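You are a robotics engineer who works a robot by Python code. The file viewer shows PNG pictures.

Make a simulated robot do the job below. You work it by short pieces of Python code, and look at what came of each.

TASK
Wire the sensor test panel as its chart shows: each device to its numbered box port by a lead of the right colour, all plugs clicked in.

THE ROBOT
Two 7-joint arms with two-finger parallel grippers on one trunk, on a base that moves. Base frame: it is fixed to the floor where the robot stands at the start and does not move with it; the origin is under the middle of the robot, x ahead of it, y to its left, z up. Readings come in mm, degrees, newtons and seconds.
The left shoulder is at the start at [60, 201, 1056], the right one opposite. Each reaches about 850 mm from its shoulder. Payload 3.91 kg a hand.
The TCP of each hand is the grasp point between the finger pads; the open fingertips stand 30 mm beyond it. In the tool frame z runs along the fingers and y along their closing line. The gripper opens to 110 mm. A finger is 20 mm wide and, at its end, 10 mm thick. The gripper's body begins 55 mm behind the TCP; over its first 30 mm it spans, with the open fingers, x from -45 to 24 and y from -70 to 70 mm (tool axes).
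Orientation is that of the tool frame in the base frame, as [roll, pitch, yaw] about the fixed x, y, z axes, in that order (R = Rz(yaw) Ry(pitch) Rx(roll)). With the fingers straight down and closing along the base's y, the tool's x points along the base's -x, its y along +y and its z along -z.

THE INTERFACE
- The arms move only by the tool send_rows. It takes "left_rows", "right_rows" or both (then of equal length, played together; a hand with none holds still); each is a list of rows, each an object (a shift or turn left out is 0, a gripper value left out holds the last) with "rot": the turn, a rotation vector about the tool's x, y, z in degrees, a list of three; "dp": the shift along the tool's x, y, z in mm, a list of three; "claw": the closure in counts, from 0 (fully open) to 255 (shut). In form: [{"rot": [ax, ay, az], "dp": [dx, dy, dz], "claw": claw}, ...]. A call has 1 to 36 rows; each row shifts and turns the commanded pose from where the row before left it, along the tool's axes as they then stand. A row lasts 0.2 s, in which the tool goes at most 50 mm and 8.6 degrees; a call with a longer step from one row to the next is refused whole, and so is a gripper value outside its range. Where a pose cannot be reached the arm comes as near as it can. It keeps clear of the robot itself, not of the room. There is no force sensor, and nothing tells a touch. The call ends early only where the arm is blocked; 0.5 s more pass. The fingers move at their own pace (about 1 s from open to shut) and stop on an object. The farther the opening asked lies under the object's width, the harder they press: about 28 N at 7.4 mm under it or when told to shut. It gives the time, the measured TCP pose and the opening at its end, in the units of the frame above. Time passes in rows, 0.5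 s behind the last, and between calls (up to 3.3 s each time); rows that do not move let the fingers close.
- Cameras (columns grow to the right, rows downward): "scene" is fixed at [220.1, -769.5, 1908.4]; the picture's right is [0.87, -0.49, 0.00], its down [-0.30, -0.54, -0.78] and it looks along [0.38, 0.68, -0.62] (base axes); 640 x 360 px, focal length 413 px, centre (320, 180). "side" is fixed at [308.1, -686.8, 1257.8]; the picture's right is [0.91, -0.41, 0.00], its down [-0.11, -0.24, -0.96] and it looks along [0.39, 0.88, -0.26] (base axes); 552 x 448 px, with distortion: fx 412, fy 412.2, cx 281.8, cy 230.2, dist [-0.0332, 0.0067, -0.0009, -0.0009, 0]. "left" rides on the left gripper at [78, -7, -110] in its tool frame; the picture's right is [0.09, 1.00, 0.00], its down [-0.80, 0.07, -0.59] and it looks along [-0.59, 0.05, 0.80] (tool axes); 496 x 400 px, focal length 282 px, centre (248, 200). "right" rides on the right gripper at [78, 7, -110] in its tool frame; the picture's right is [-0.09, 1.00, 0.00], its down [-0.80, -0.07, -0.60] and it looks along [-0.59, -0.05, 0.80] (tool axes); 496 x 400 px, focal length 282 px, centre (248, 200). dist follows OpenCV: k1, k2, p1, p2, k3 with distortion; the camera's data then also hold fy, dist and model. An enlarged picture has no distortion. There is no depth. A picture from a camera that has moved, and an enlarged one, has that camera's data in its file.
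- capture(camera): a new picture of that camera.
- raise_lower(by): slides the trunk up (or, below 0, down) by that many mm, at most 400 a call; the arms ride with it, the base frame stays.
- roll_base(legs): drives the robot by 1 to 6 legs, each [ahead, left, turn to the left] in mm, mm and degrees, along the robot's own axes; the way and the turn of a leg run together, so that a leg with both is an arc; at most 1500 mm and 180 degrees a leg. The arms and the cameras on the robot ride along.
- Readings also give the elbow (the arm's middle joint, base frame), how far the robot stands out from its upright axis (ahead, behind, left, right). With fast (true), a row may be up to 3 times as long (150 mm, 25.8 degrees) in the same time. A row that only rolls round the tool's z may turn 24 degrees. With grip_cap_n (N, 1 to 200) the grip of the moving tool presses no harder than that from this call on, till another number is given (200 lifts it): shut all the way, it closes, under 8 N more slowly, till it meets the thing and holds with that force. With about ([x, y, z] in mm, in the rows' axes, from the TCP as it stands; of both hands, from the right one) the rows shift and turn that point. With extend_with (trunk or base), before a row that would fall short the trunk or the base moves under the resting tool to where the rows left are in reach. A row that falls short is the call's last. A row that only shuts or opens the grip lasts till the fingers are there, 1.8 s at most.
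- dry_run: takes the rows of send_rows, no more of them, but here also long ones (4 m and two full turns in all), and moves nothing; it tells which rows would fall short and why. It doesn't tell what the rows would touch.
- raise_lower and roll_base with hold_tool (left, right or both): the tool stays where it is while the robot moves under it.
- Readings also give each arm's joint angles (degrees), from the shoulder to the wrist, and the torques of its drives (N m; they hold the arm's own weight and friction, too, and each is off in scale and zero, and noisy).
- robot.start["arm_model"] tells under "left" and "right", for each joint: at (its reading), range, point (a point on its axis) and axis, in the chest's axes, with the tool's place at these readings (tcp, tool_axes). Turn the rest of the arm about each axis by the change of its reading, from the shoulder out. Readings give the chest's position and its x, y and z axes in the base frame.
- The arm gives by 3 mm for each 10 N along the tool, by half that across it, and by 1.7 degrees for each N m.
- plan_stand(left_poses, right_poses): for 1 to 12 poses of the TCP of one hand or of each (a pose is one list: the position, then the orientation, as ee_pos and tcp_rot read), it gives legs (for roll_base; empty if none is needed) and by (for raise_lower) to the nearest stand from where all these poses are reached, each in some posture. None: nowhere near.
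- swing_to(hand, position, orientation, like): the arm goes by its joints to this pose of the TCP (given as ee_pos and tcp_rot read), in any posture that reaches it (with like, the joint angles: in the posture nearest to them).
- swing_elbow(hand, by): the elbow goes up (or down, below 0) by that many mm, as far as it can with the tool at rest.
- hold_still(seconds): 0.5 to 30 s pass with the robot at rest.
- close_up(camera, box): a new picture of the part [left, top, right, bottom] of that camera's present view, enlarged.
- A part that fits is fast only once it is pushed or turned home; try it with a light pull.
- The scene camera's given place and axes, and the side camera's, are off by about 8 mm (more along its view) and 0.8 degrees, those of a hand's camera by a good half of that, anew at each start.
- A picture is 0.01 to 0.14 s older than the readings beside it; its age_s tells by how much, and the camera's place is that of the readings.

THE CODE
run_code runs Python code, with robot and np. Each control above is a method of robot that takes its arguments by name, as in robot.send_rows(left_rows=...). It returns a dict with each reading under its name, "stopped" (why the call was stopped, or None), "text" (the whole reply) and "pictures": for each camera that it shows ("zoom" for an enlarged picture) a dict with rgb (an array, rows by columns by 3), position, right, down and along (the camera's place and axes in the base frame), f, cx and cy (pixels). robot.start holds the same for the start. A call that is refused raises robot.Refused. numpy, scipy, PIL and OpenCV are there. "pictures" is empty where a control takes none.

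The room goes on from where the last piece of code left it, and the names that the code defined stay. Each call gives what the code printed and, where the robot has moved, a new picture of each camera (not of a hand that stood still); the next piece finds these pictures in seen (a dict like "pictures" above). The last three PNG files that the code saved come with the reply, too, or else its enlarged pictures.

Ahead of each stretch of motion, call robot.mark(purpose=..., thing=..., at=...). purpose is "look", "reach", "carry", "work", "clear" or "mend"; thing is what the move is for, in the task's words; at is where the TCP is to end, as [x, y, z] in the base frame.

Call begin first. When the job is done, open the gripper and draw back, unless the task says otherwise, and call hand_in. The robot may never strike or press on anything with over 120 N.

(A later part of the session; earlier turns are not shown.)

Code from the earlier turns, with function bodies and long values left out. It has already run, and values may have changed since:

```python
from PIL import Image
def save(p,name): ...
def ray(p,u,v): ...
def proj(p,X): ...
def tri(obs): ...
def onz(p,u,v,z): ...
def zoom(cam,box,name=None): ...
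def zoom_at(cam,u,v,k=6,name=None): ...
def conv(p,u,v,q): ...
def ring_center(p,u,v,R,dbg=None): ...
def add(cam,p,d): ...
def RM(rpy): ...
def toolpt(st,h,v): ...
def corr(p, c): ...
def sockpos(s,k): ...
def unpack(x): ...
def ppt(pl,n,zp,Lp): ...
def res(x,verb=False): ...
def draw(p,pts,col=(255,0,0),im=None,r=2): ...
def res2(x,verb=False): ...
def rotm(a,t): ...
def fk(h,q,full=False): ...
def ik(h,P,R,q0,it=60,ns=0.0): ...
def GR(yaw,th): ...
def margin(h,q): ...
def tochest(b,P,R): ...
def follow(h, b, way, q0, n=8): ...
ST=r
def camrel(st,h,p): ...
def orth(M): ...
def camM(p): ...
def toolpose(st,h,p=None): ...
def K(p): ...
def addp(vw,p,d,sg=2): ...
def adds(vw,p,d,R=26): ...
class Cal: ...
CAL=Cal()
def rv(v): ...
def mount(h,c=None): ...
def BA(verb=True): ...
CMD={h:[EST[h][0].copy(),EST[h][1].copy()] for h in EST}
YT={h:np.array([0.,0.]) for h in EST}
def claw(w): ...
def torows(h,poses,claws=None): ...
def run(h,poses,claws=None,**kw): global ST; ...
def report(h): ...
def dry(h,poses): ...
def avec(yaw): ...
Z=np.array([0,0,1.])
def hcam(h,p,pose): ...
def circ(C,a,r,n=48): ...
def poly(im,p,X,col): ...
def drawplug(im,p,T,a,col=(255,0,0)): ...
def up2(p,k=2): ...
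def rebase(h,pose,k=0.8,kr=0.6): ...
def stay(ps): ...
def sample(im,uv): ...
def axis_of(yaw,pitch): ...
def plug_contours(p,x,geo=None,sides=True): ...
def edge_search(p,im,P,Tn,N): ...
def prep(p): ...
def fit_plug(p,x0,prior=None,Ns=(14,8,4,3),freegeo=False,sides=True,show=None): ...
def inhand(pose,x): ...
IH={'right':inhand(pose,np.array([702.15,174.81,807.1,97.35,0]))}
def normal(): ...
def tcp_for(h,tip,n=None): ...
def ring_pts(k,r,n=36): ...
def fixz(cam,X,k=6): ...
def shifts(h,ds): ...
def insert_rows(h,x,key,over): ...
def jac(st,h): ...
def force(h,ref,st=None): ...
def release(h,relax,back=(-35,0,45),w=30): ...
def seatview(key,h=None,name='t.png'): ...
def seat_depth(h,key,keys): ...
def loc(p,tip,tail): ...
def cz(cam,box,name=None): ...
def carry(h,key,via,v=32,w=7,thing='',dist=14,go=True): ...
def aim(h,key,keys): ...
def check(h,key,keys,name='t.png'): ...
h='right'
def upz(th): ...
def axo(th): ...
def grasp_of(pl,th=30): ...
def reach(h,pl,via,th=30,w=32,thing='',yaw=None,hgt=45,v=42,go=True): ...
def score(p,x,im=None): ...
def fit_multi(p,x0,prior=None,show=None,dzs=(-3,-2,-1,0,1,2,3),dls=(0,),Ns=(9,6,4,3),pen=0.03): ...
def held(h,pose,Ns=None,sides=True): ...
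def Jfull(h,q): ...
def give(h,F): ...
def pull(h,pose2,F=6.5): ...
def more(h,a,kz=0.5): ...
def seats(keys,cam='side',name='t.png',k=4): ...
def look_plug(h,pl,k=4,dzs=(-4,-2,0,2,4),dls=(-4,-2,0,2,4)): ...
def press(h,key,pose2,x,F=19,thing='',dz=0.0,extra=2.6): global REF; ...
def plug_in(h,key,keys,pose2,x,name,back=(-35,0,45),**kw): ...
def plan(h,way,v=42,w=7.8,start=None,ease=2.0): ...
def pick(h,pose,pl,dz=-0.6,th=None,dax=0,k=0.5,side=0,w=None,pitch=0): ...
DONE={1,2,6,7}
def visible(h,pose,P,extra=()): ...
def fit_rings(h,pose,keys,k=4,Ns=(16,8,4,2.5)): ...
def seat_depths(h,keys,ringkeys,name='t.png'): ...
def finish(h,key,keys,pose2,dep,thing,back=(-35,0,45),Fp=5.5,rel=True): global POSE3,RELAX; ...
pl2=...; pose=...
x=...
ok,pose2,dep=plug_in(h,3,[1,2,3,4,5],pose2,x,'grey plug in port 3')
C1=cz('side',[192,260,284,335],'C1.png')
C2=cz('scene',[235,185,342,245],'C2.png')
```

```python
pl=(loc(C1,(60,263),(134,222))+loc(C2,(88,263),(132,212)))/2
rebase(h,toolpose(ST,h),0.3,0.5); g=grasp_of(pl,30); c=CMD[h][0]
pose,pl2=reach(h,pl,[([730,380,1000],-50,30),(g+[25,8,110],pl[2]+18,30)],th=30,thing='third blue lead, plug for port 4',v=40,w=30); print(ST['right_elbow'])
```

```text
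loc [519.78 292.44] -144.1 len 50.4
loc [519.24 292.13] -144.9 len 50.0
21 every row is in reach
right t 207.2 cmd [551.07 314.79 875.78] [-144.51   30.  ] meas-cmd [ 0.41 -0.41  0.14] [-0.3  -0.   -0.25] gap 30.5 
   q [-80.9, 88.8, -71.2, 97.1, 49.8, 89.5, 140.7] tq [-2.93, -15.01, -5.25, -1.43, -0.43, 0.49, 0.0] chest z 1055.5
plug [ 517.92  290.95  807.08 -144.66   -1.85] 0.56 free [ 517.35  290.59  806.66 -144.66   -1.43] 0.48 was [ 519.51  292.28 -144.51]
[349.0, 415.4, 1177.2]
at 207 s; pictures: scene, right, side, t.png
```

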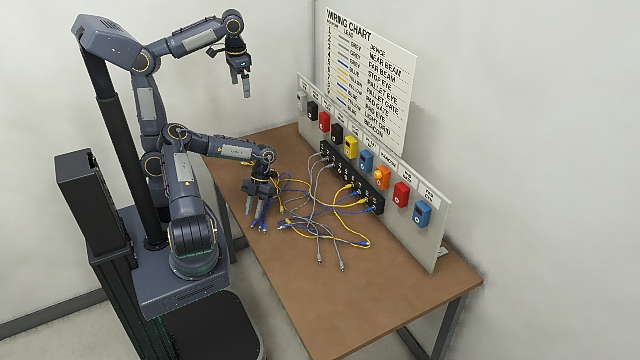

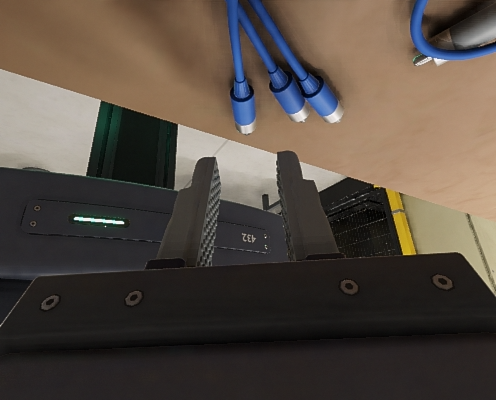

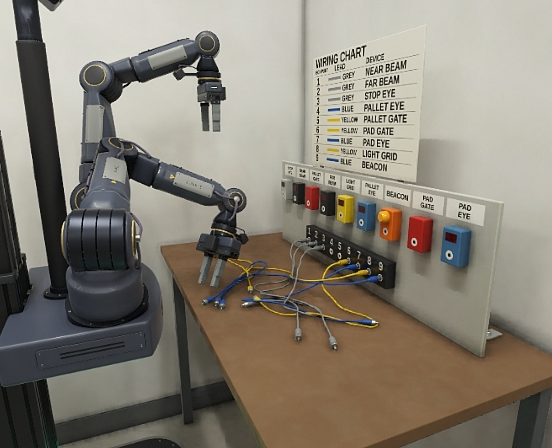

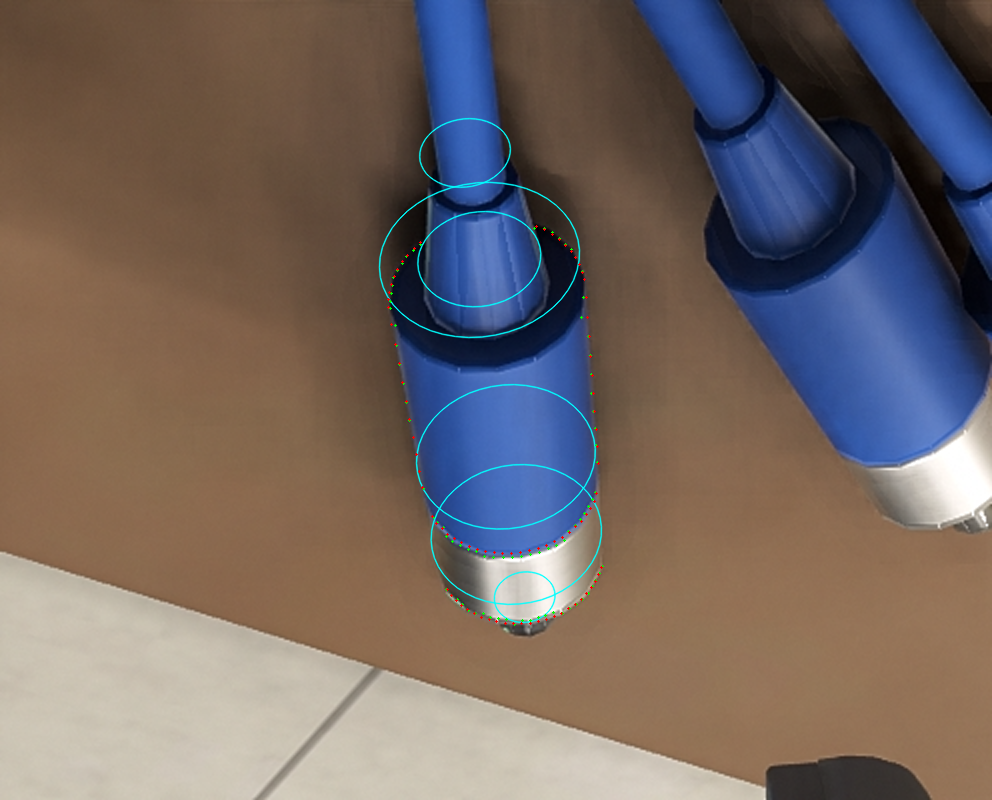

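```python
ok=pick(h,pose,pl2,dz=-0.6,side=-2,w=22,pitch=-1.5)
if ok:
    c=CMD[h][0]; y0=YT[h][0]
    ps=carry(h,4,[(c+[0,0,40],y0+4,30),([610,295,950],-95,30),([720,315,970],-42,30),([825,355,935],-7,30)],v=30,w=7.5,thing='third blue lead, plug to port 4')
    pose2,x=aim(h,4,[1,2,3,4,5,6,7])
```

```text
right t 209.4 cmd [548.38 315.   830.18] [-144.66   30.  ] meas-cmd [0.29 0.02 1.15] [-0.03 -0.02 -0.17] gap 12.9 
   q [-79.2, 92.3, -66.6, 97.2, 53.1, 84.3, 140.9] tq [-2.44, -13.91, -4.07, -1.09, 0.13, -0.18, 0.0] chest z 1055.2
held [ 518.16  293.54  807.34 -144.79   -1.87] 0.59 (array([-20.  ,   0.16,  38.55]), array([-0.85,  0.  ,  0.53])) planned (array([-22.03,  -0.  ,  39.37]), array([-0.85, -0.  ,  0.52]))
26 every row is in reach
right t 218.4 cmd [892.9  359.53 897.76] [-0.64 31.86] meas-cmd [ 0.31  1.32 -0.27] [ 0.07 -0.06  0.21] gap 12.9 
   q [-47.3, 74.1, -42.3, 65.0, 12.1, 30.2, 24.4] tq [-5.62, -18.33, -2.68, -6.08, -0.22, -0.46, 0.05] chest z 1057.1
rings: d [-0.09 -0.03  0.04 -0.81 -0.3   0.75] med res px 0.48 n {1: 21, 2: 23, 3: 23, 4: 7, 5: 24, 6: 18, 7: 24}
tip depth -13.47 lat [0.01 0.6  0.06] yaw,pitch [-1.01  1.32] rms 0.5 
  inhand [-21.06  -0.31  39.73] was [-20.     0.16  38.55] pose-cmd [-1.02  0.93  0.15]
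at 222 s; pictures: scene, right, side, held.png, t.png
```

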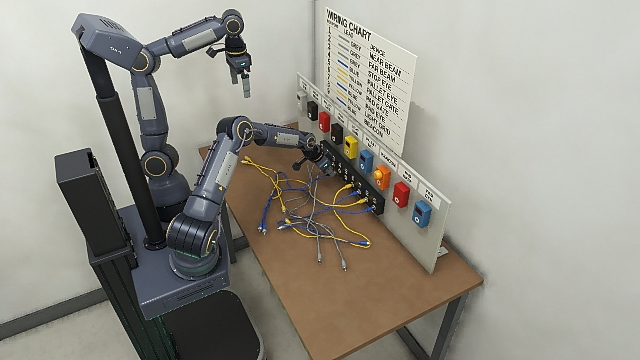

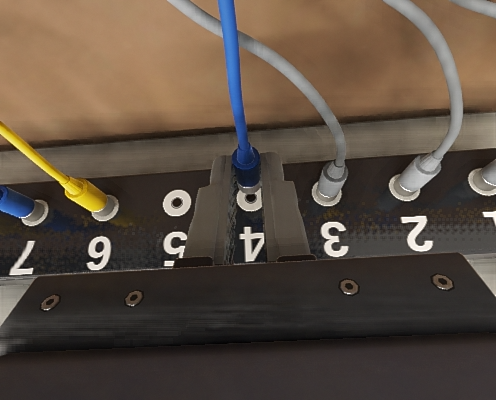

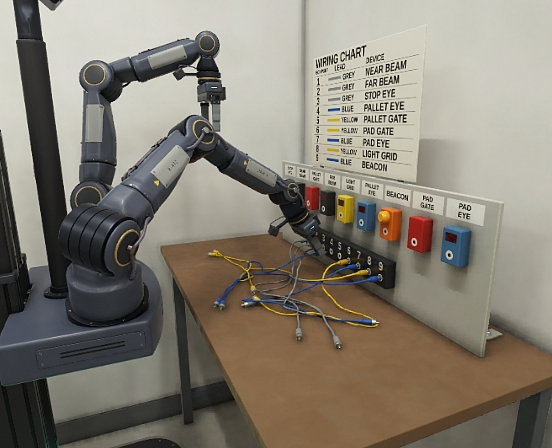

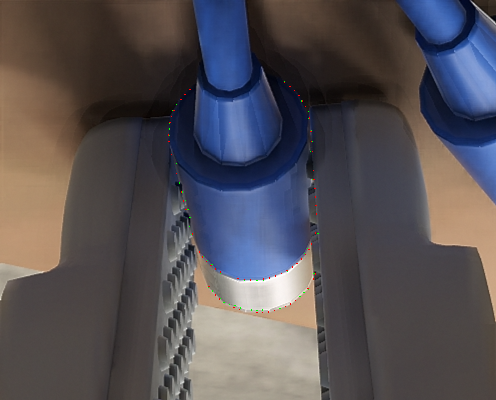

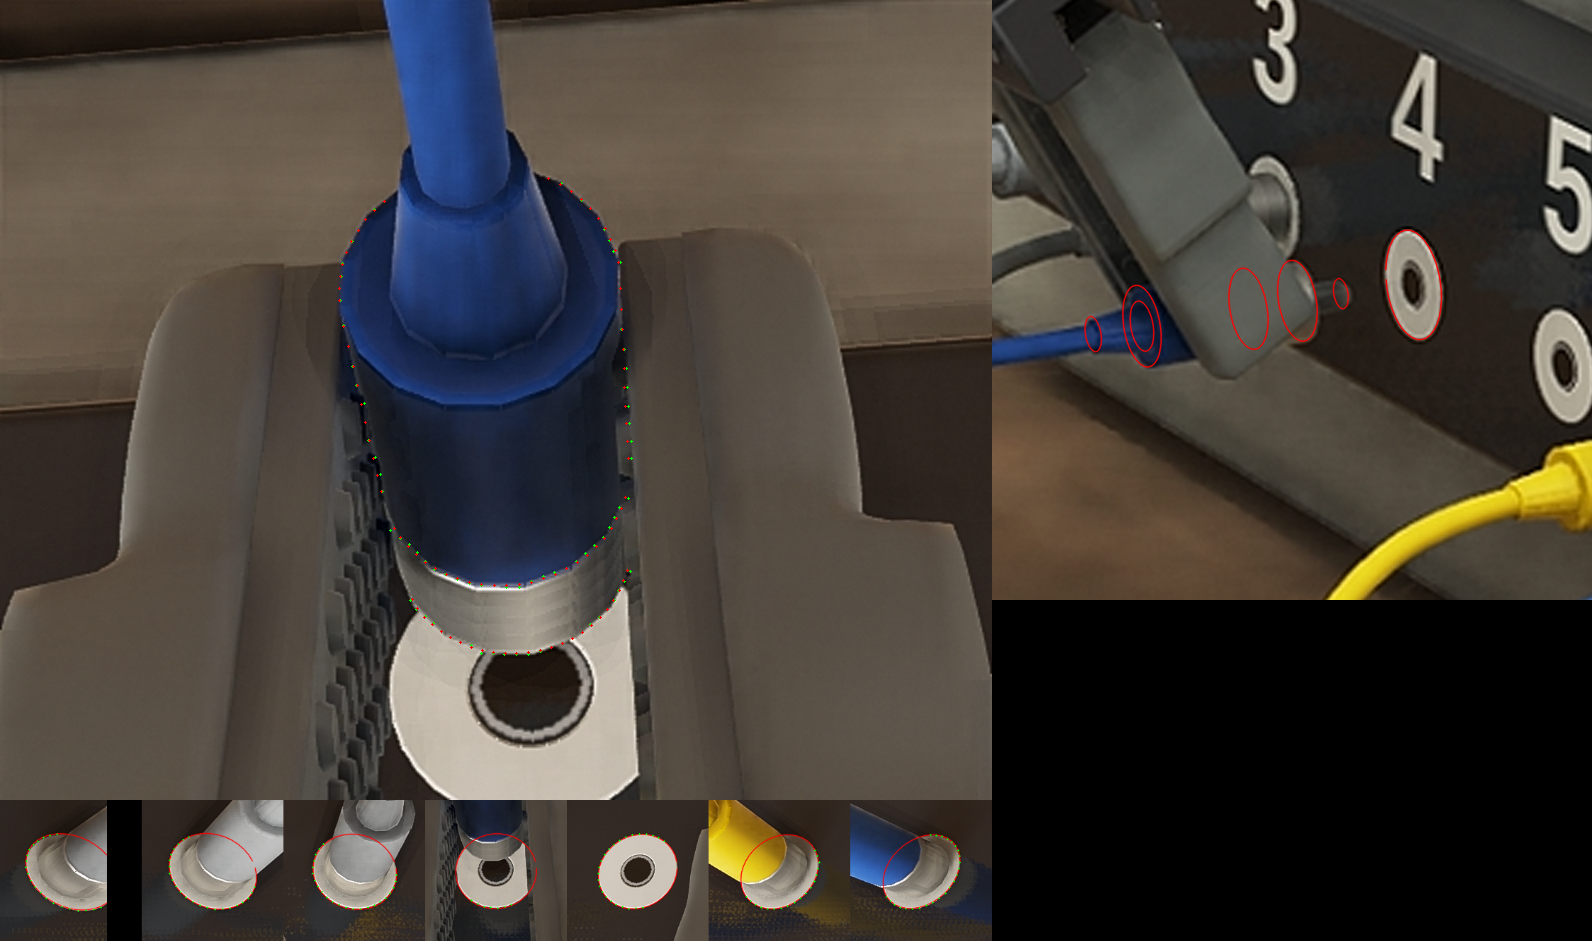

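```python
ok,pose2,dep=plug_in(h,4,[2,3,4,5,6],pose2,x,'blue plug in port 4',extra=2.2)
if ok: DONE.add(4)
B1=cz('side',[190,232,310,322],'B1.png'); B3=zoom('left',[220,20,420,150],'B3.png')
```

```text
give [6.22 1.21 4.68]
right t 224.4 cmd [922.46 360.86 902.76] [-0.64 31.86] meas-cmd [-5.75 -0.68 -2.84] [-0.16  1.64  0.05] gap 12.9 
   q [-42.9, 76.6, -41.5, 55.5, 11.8, 36.8, 23.7] tq [-4.82, -25.48, -6.4, -12.41, -1.03, -4.15, 0.14] chest z 1057.6
rings: d [-0.04  0.    0.05 -1.11 -0.29 -0.63] med res px 0.24 n {2: 23, 3: 23, 4: 6, 5: 36, 6: 21}
depth if centred 8.49 | raw 7.83 lat [0.   0.08 0.32] yaw,pitch [-1.06 -1.53] rms 0.5 
  inhand [-20.11  -0.17  38.95] was [-21.06  -0.31  39.73] pose-cmd [-7.34 -1.18 -3.74] force (array([15.49,  0.94,  6.55]), 20.5)
right t 226.1 cmd [912.19 359.41 896.81] [-0.64 31.86] meas-cmd [3.26 0.99 2.02] [ 0.11 -0.13  0.39] gap 12.9 
   q [-44.1, 75.9, -41.8, 58.7, 11.7, 32.9, 23.9] tq [-6.55, -19.64, -2.66, -4.07, -0.31, 0.35, 0.12] chest z 1058.2
rings: d [-0.   -0.01 -0.02 -1.01 -0.76 -0.43] med res px 0.24 n {2: 23, 3: 23, 4: 6, 5: 36, 6: 19}
depth if centred 8.53 | raw 8.17 lat [0.   0.02 0.16] yaw,pitch [-0.69  0.82] rms 0.34 
  inhand [-20.5   -0.14  39.2 ] was [-21.06  -0.31  39.73] pose-cmd [ 2.06 -0.08  1.1 ] force (array([-5.38, -2.17,  2.24]), -4.2)
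right t 229.0 cmd [879.1  359.61 942.9 ] [-0.64 31.86] meas-cmd [ 0.89 -1.09  0.75] [ 0.08 -0.33  0.3 ] gap 29.9 
   q [-50.2, 68.4, -43.2, 68.1, 10.5, 33.0, 24.2] tq [-5.43, -16.88, -2.67, -5.82, -0.19, -0.41, 0.04] chest z 1056.7
rings: d [ 0.03 -0.02  0.02 -0.56  0.28 -0.36] med res px 0.03 n {2: 23, 3: 23, 4: 26, 5: 30, 6: 23}
socket 4 depth 8.25 yaw,pitch [-0.33  0.61] rms 0.35
at 233 s; pictures: scene, right, side, t3.png, B1.png, B3.png
```

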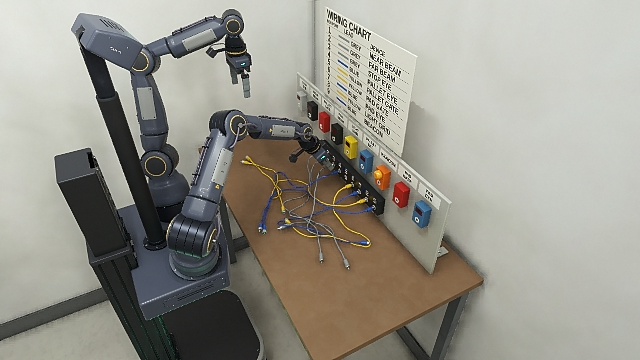

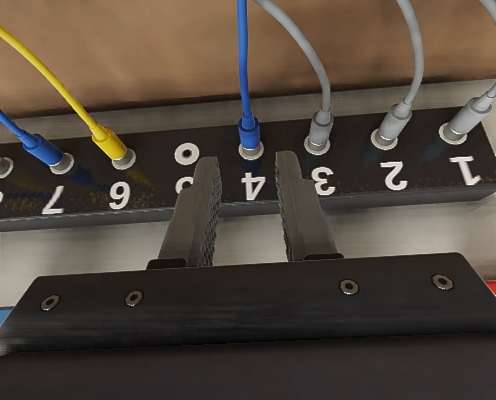

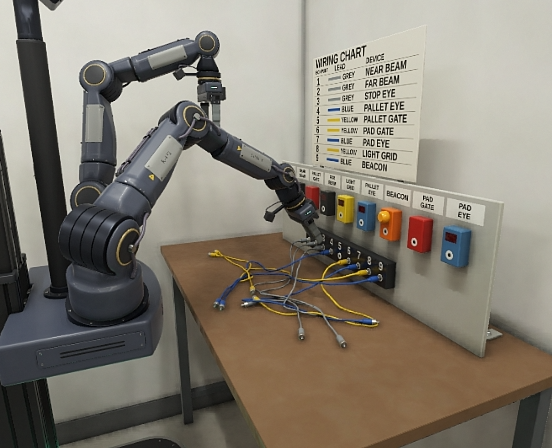

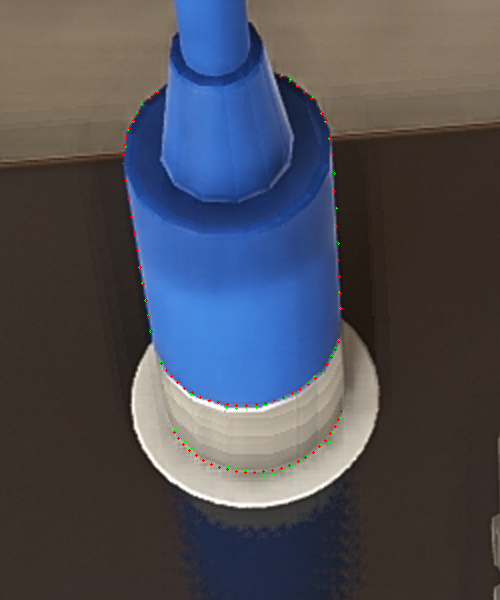

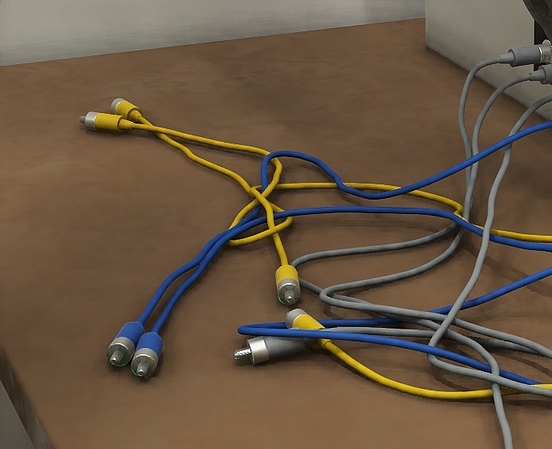

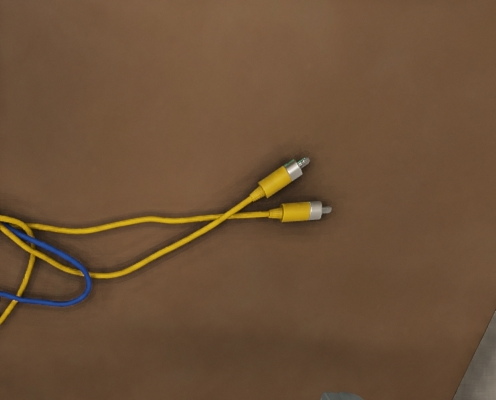

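```python
C1=cz('side',[315,290,407,365],'C1.png'); C2=cz('scene',[295,210,402,270],'C2.png')
```

```text
at 237 s; pictures: C1.png, C2.png
```

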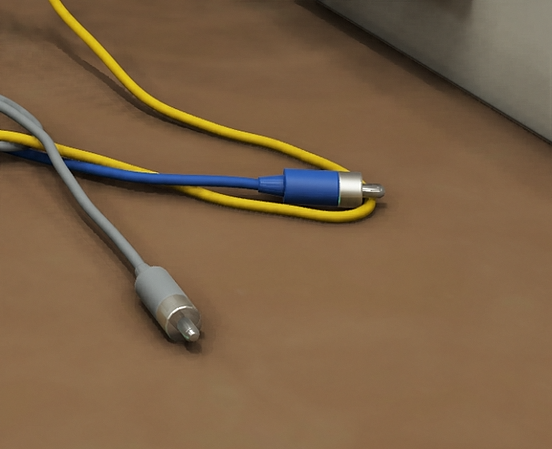

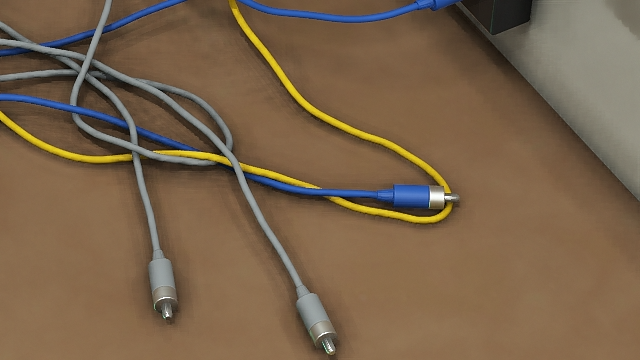

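```python
pl=(loc(C1,(382,191),(259,184))+loc(C2,(459,198),(378,195)))/2
def rel(pl,X):
    d=np.array(X)[:2]-pl[:2]; return np.round([-(d@avec(pl[2])[:2]),d@avec(pl[2]+90)[:2]],1)
for uv in [(360,208),(380,212),(400,216),(425,220),(443,215),(448,190),(435,174),(420,163),(400,150),(380,141)]: print(uv,rel(pl,onz(C2,uv[0]+.5,uv[1]+.5,802.5)))
for uv in [(260,207),(290,211),(320,215),(345,216),(365,209),(330,165),(300,154),(270,143)]: print(uv,rel(pl,onz(C1,uv[0]+.5,uv[1]+.5,802.5)))
```

```text
loc [874.    16.99] -31.8 len 47.9
loc [874.47  16.11] -31.6 len 48.3
(360, 208) [58.5 -7.1]
(380, 212) [46.6 -9.7]
(400, 216) [ 34.8 -12.2]
(425, 220) [ 20.  -14.6]
(443, 215) [  9.2 -10.1]
(448, 190) [ 5.3 10.1]
(435, 174) [12.6 22.8]
(420, 163) [21.3 31.4]
(400, 150) [33.1 41.7]
(380, 141) [45.2 48.6]
(260, 207) [ 48.4 -10.2]
(290, 211) [ 36.9 -12.2]
(320, 215) [ 25.5 -14.1]
(345, 216) [ 15.9 -13.7]
(365, 209) [ 7.6 -6.9]
(330, 165) [18.4 30.2]
(300, 154) [29.9 38.8]
(270, 143) [41.7 47.6]
at 237 s; pictures: none, as the robot has not moved
```

```python
rebase(h,toolpose(ST,h),0.3,0.5); g=grasp_of(pl,30); c=CMD[h][0]
pose,pl2=reach(h,pl,[([840,250,975],-10,30),(g+[0,30,105],pl[2]+3,30)],th=30,thing='blue lead of port 7, free plug',v=40,w=26); print(ST['right_elbow'])
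```

```text
12 every row is in reach
right t 242.7 cmd [841.28  36.94 875.78] [-31.74  30.  ] meas-cmd [ 1.43  1.28 -0.49] [-0.05  0.35 -0.19] gap 25.9 
   q [-29.8, 58.5, -50.0, 90.7, 13.8, 17.2, 22.7] tq [-5.63, -14.94, -2.22, -4.19, -0.17, -0.6, -0.03] chest z 1054.6
plug [875.89  15.06 806.32 -33.16  -0.02] 0.31 free [875.22  15.47 806.6  -33.26  -1.08] 0.3 was [874.24  16.55 -31.74]
[545.9, 176.9, 1268.0]
at 243 s; pictures: scene, right, side, t.png
```

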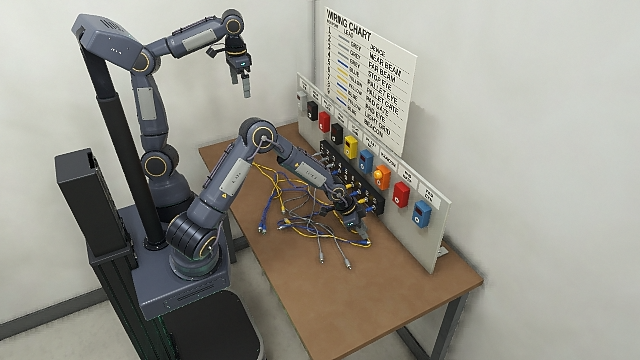

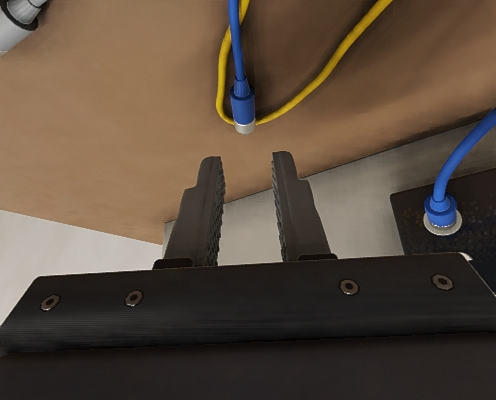

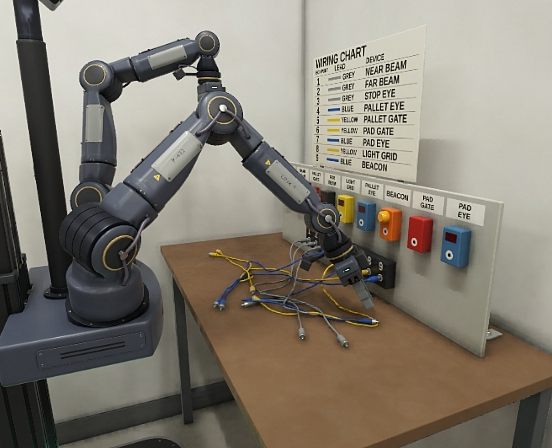

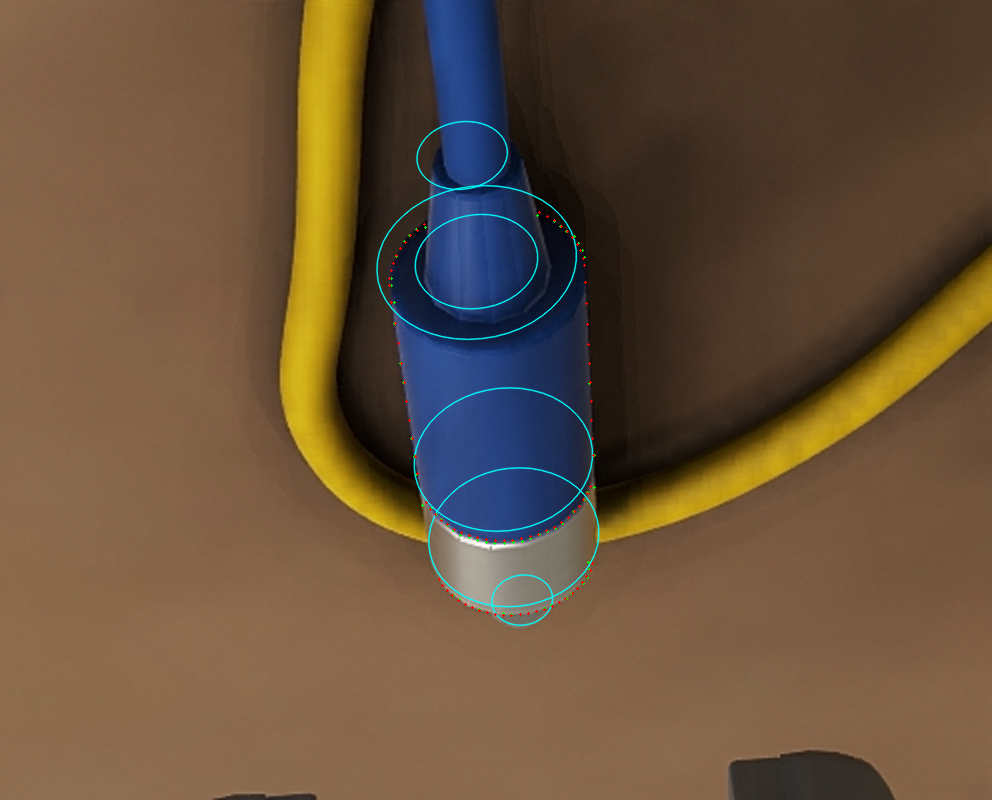

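```python
def pick_slide(h,pose,pl,lat,w=20,dz=-0.6,hover=6.3,k=0.5,back=0):
    rebase(h,pose,k,0.5); th=YT[h][1]; yaw=pl[2]+360*round((YT[h][0]-pl[2])/360)
    g=grasp_of(pl,th)+dz*Z; L=lat*avec(pl[2]+90)
    IH[h]=inhand((g,GR(yaw,th)),np.array([pl[0],pl[1],CAL.ZP,pl[2],0]))
    ps=plan(h,[(g+[0,0,22],yaw,th),(g+hover*Z,yaw,th)],v=15,w=5); R=ps[-1][1]; yt=ps[-1][2]
    ps+=[(g+L*a+Z*b,R,yt,0) for a,b in ((0.2,hover),(0.6,hover),(0.95,hover),(1,hover*0.6),(1,hover*0.15),(1,0),(1,0))]
    run(h,ps,[claw(w)]*(len(ps)-1)+[255])
    W0=zoom(h,[0,0,496,400]); pose=toolpose(ST,h,W0); x,rms,im=held(h,pose); ih=inhand(pose,x)
    print('held',x,round(rms,2),ih,'planned',IH[h]); Image.fromarray(im).save('held.png')
    ok=11.5<ST[h+'_finger_gap']<14.5 and np.linalg.norm(ih[0]-IH[h][0])<5 and rms<0.9 and np.degrees(np.arccos(ih[1]@IH[h][1]))<5
    if ok: IH[h]=ih
    return ok
ok=pick_slide(h,pose,pl2,11.5); print(ok)
```

```text
right t 248.9 cmd [849.73  45.89 830.18] [-33.16  30.  ] meas-cmd [-0.04 -1.53  3.88] [-0.41 -0.04 -0.23] gap 12.8 
   q [-27.8, 65.1, -48.7, 88.2, 15.8, 14.1, 25.6] tq [-5.38, -12.26, -1.12, -3.27, 0.11, -0.2, 0.09] chest z 1055.8
held [881.64  22.71 807.12 -33.31  -2.86] 0.43 (array([-19.82,   0.03,  42.27]), array([-0.84,  0.  ,  0.55])) planned (array([-22.03,  -0.  ,  39.37]), array([-0.87,  0.  ,  0.5 ]))
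True
at 249 s; pictures: scene, right, side, held.png
```

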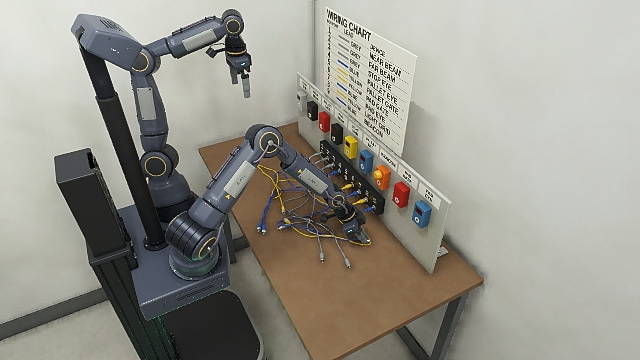

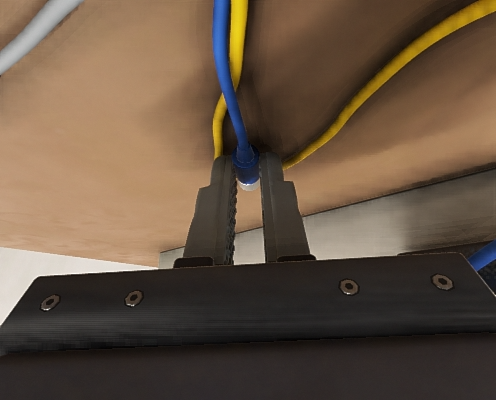

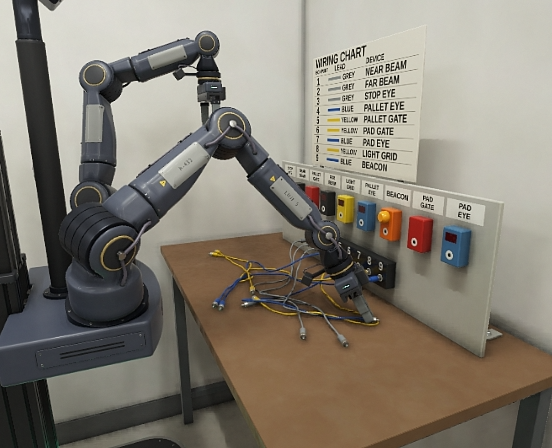

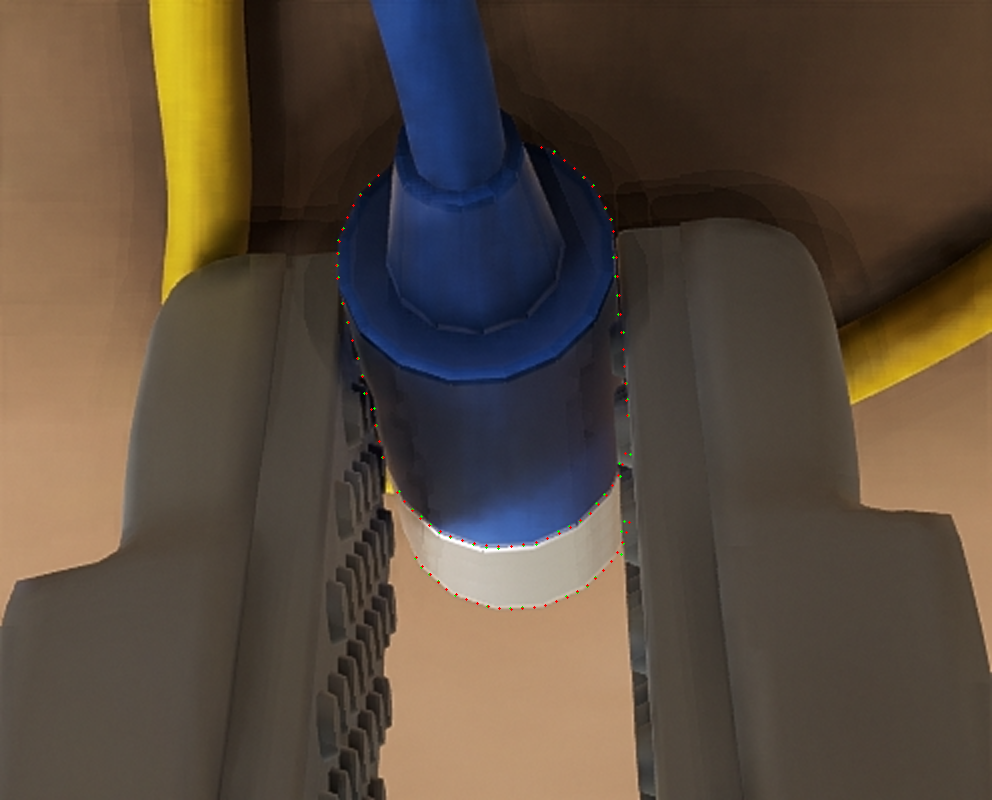

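```python
c=CMD[h][0]; y0=YT[h][0]
ps=carry(h,'I',[(c+[-2,-1,42],y0,30),([832,-35,965],-20,31),([838,-100,1020],-5,32)],v=28,thing='blue lead of port 7, plug to PAD EYE')
pose2,x=aim(h,'I',['H','I'])
```

```text
14 every row is in reach
right t 254.1 cmd [ 885.53 -109.37 1024.91] [-0.68 33.09] meas-cmd [0.55 0.02 1.62] [ 0.09 -0.14 -0.1 ] gap 12.7 
   q [4.7, 36.3, -22.8, 68.3, 11.7, 39.4, -30.3] tq [-5.68, -15.77, 0.31, -6.96, 0.05, -0.67, 0.03] chest z 1056.6
rings: d [-0.02  0.    0.01 -1.4   1.02  0.21] med res px 0.24 n {'H': 36, 'I': 7}
tip depth -14.63 lat [0.01 0.57 1.56] yaw,pitch [-0.89  0.13] rms 0.48 
  inhand [-19.91  -0.06  42.54] was [-19.82   0.03  42.27] pose-cmd [-0.88  0.7   1.37]
at 254 s; pictures: scene, right, side, t.png
```

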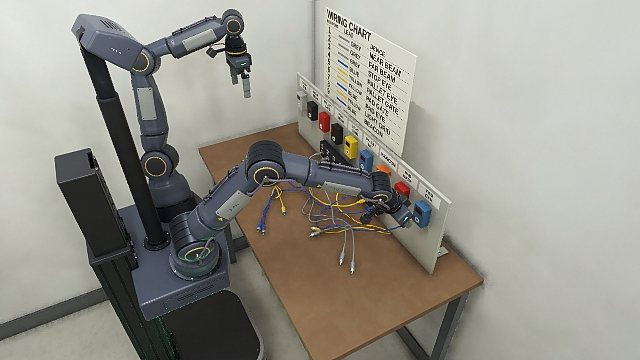

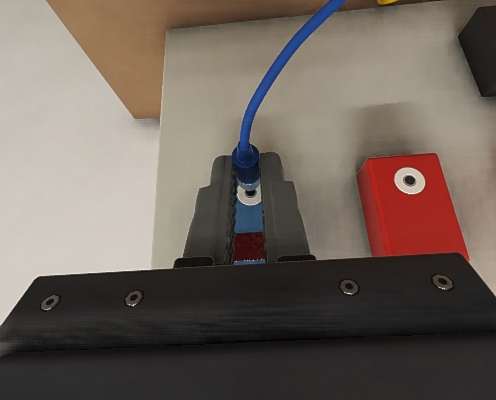

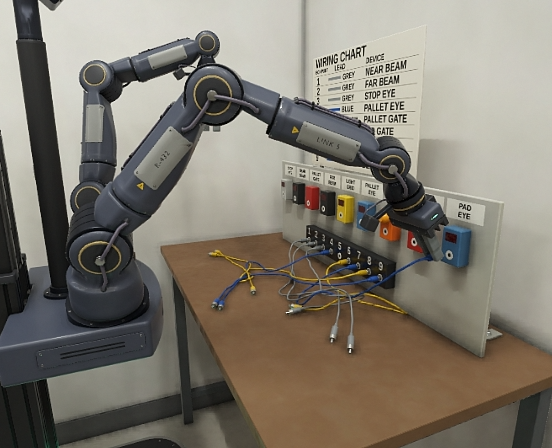

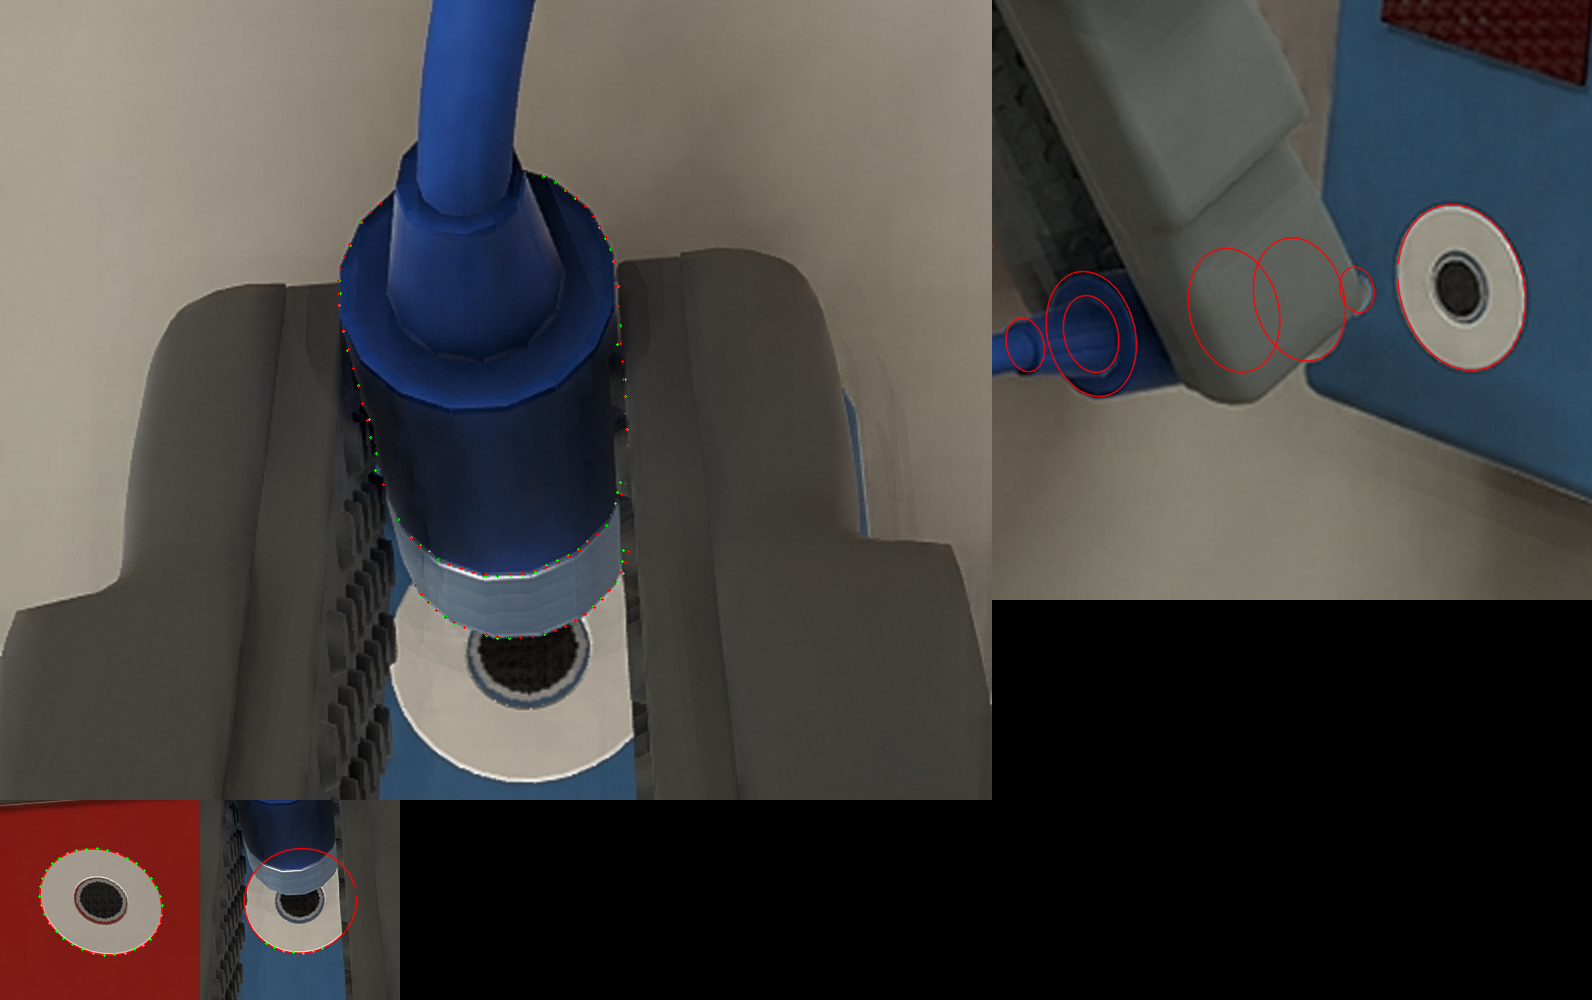

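```python
ok,pose2,dep=plug_in(h,'I',['H','I'],pose2,x,'blue plug in the PAD EYE',extra=2.2)
if ok: DONE.add('I')
B1=cz('side',[270,240,450,370],'B1.png'); B2=cz('scene',[285,185,445,280],'B2.png')
```

```text
give [ 5.64 -0.94  4.36]
right t 256.2 cmd [ 915.81 -110.51 1029.29] [-0.68 33.09] meas-cmd [-5.38 -0.13 -3.06] [0.45 1.61 0.14] gap 12.7 
   q [5.8, 41.8, -22.7, 58.4, 11.7, 45.6, -28.5] tq [-8.42, -20.94, 0.94, -13.64, 0.79, -4.27, 0.06] chest z 1055.6
rings: d [-0.   -0.   -0.   -1.23  0.41 -0.57] med res px 0.25 n {'H': 36, 'I': 6}
depth if centred 8.69 | raw 8.43 lat [-0.   -0.04  0.12] yaw,pitch [-0.32  0.2 ] rms 0.3 
  inhand [-20.18   0.17  41.28] was [-19.91  -0.06  42.54] pose-cmd [-6.92  0.48 -4.44] force (array([13.64, -3.83,  7.15]), 19.8)
right t 258.1 cmd [ 906.14 -109.66 1022.75] [-0.68 33.09] meas-cmd [ 3.01 -0.54  0.78] [ 0.04 -0.53 -0.  ] gap 12.7 
   q [5.7, 40.2, -22.2, 62.1, 12.0, 41.3, -29.5] tq [-4.16, -15.5, 0.09, -5.05, -0.03, -0.14, -0.04] chest z 1055.3
rings: d [-0.04 -0.    0.01 -0.83  0.47  0.22] med res px 0.21 n {'H': 36, 'I': 6}
depth if centred 8.35 | raw 8.46 lat [-0.   -0.09 -0.05] yaw,pitch [-0.45  2.42] rms 0.32 
  inhand [-20.33   0.12  41.44] was [-19.91  -0.06  42.54] pose-cmd [ 1.68 -0.13  0.77] force (array([-1.78,  0.37, -1.95]), -3.5)
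right t 260.6 cmd [ 872.94 -109.8  1068.77] [-0.68 33.09] meas-cmd [ 3.66 -1.14 -2.33] [-0.18  0.08 -0.04] gap 30.5 
   q [2.8, 32.7, -23.9, 66.7, 9.3, 44.7, -28.4] tq [-5.07, -14.59, 0.57, -6.63, 0.2, -0.58, -0.01] chest z 1055.2
rings: d [ 0.01 -0.   -0.02 -1.03  0.7   0.41] med res px 0.05 n {'H': 36, 'I': 26}
socket I depth 9.14 yaw,pitch [-2.06  3.49] rms 0.43
at 264 s; pictures: scene, right, side, t3.png, B1.png, B2.png
```

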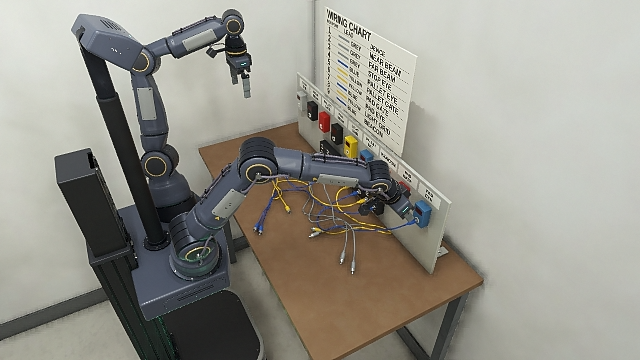

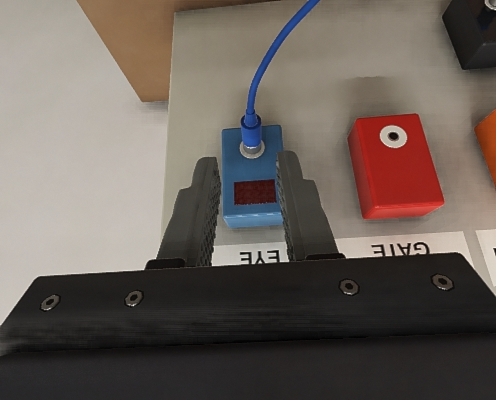

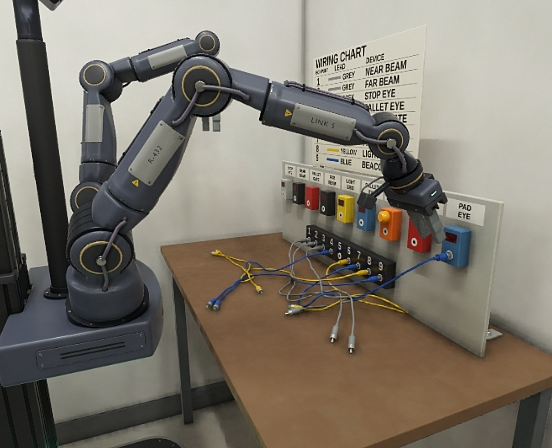

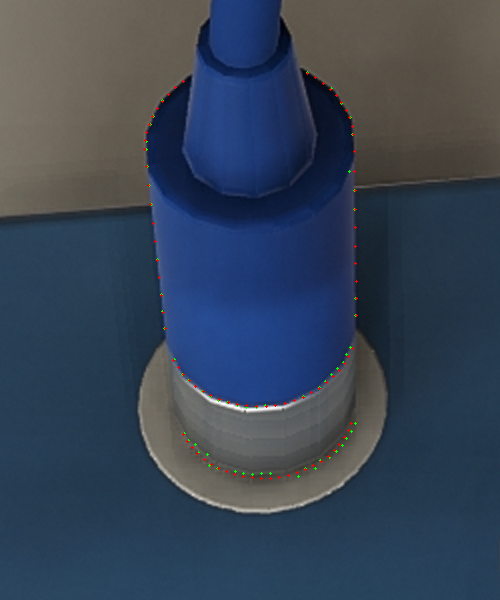

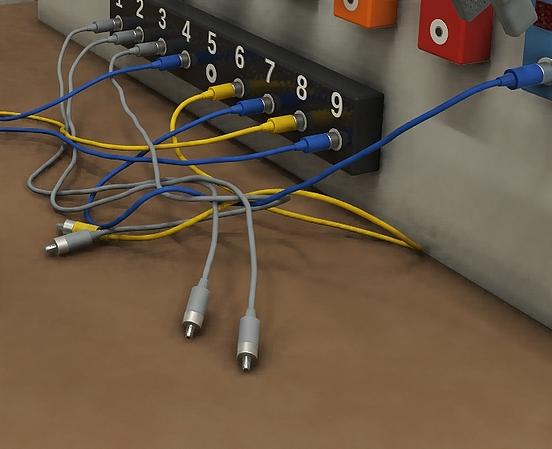

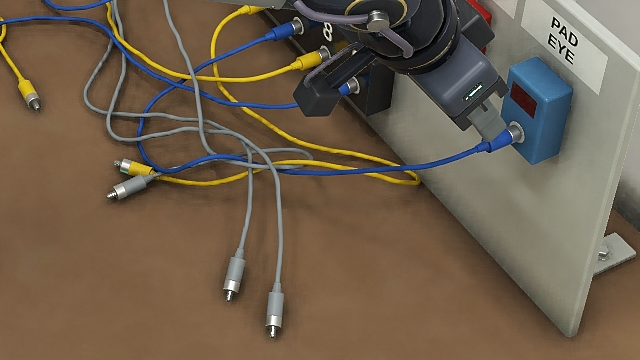

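```python
hl='left'
W0=zoom(hl,[0,0,496,400]); poseL=toolpose(ST,hl,W0); print(poseL[0],CMD[hl][0],ST['right_elbow'])
B3=hcam(hl,zoom(hl,[290,55,373,122],'B3.png'),poseL); B4=hcam(hl,zoom(hl,[130,40,330,200],'B4.png'),poseL); B1=cz('side',[195,238,287,313],'B1.png')
```

```text
[ 624.68  525.06 1269.31] [ 625.64  526.15 1268.92] [480.4, -0.7, 1321.3]
at 268 s; pictures: B3.png, B4.png, B1.png
```

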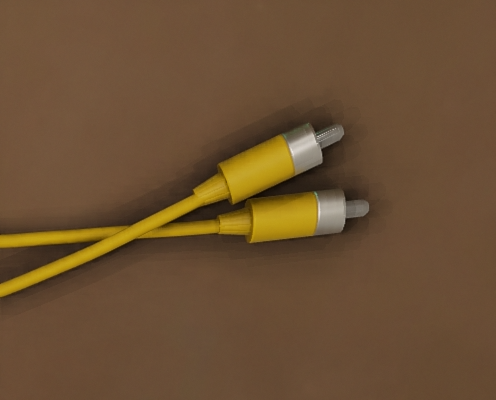

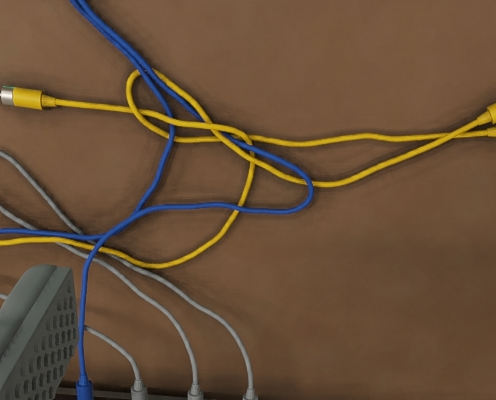

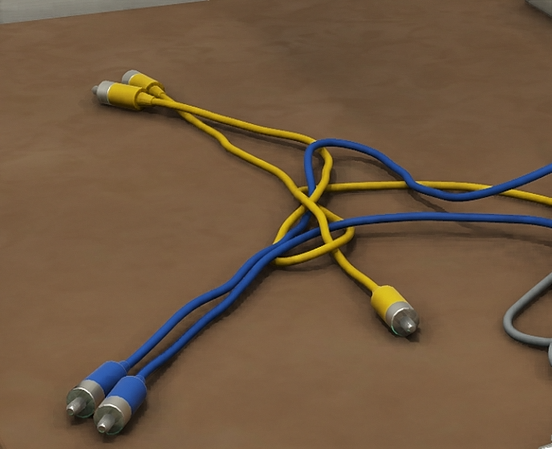

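```python
pla=loc(B3,(342,131),(196,196)); plb=loc(B3,(367,208),(219,224)); print(rel(pla,plb))
def reach(h,pl,via,th=30,w=32,thing='',yaw=None,hgt=45,v=42,go=True,fwd=0,side=0,wr=7.8):
    g=grasp_of(pl,th); yaw=pl[2] if yaw is None else yaw
    ps=plan(h,[(np.array(p,float),y,t) for p,y,t in via]+[(g+hgt*Z+fwd*avec(pl[2])+side*avec(pl[2]+90),yaw,th)],v=v,w=wr,ease=2.5); t=dry(h,ps); print(len(ps),t)
    if not t.startswith('every') or not go: return None
    robot.mark(purpose='reach',thing=thing,at=[float(a) for a in g]); run(h,ps,[claw(w)]*len(ps))
    return look_plug(h,pl)
h='left'; rebase(h,poseL,0.5,0.5); g=grasp_of(pla,30)
pose,pl2=reach(h,pla,[(g+[-5,-20,170],pla[2]-28,25)],th=30,w=28,thing='third yellow lead, plug for port 5',fwd=16,hgt=50); print(ST['left_elbow'])
Image.open('t.png').save('t1.png'); pose,plb2=look_plug(h,plb); print(rel(pl2,plb2),plb2[2]-pl2[2])
```

```text
loc [652.75 716.05] 119.7 len 48.5
loc [675.46 731.39] 101.2 len 48.6
[ -2.1 -27.3]
19 every row is in reach
left t 276.2 cmd [664.04 696.29 880.78] [119.73  30.  ] meas-cmd [ 1.02 -0.86  2.51] [-0.12  0.01 -0.09] gap 27.6 
   q [-5.2, 40.9, -24.4, 97.8, -40.1, 56.1, 134.4] tq [-4.3, -13.16, 0.09, -4.34, -0.27, 0.52, -0.05] chest z 1055.3
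plug [654.41 716.5  806.42 121.27  -0.02] 0.43 free [655.09 715.46 806.97 121.31  -1.93] 0.31 was [652.75 716.05 119.73]
[519.2, 577.1, 1302.6]
plug [679.56 731.54 806.53 100.38  -0.01] 0.23 free [679.73 731.   806.78 100.59  -0.9 ] 0.27 was [675.46 731.39 101.21]
[  0.2 -29.3] -20.891881581446967
at 280 s; pictures: scene, left, side, t1.png, t.png
```

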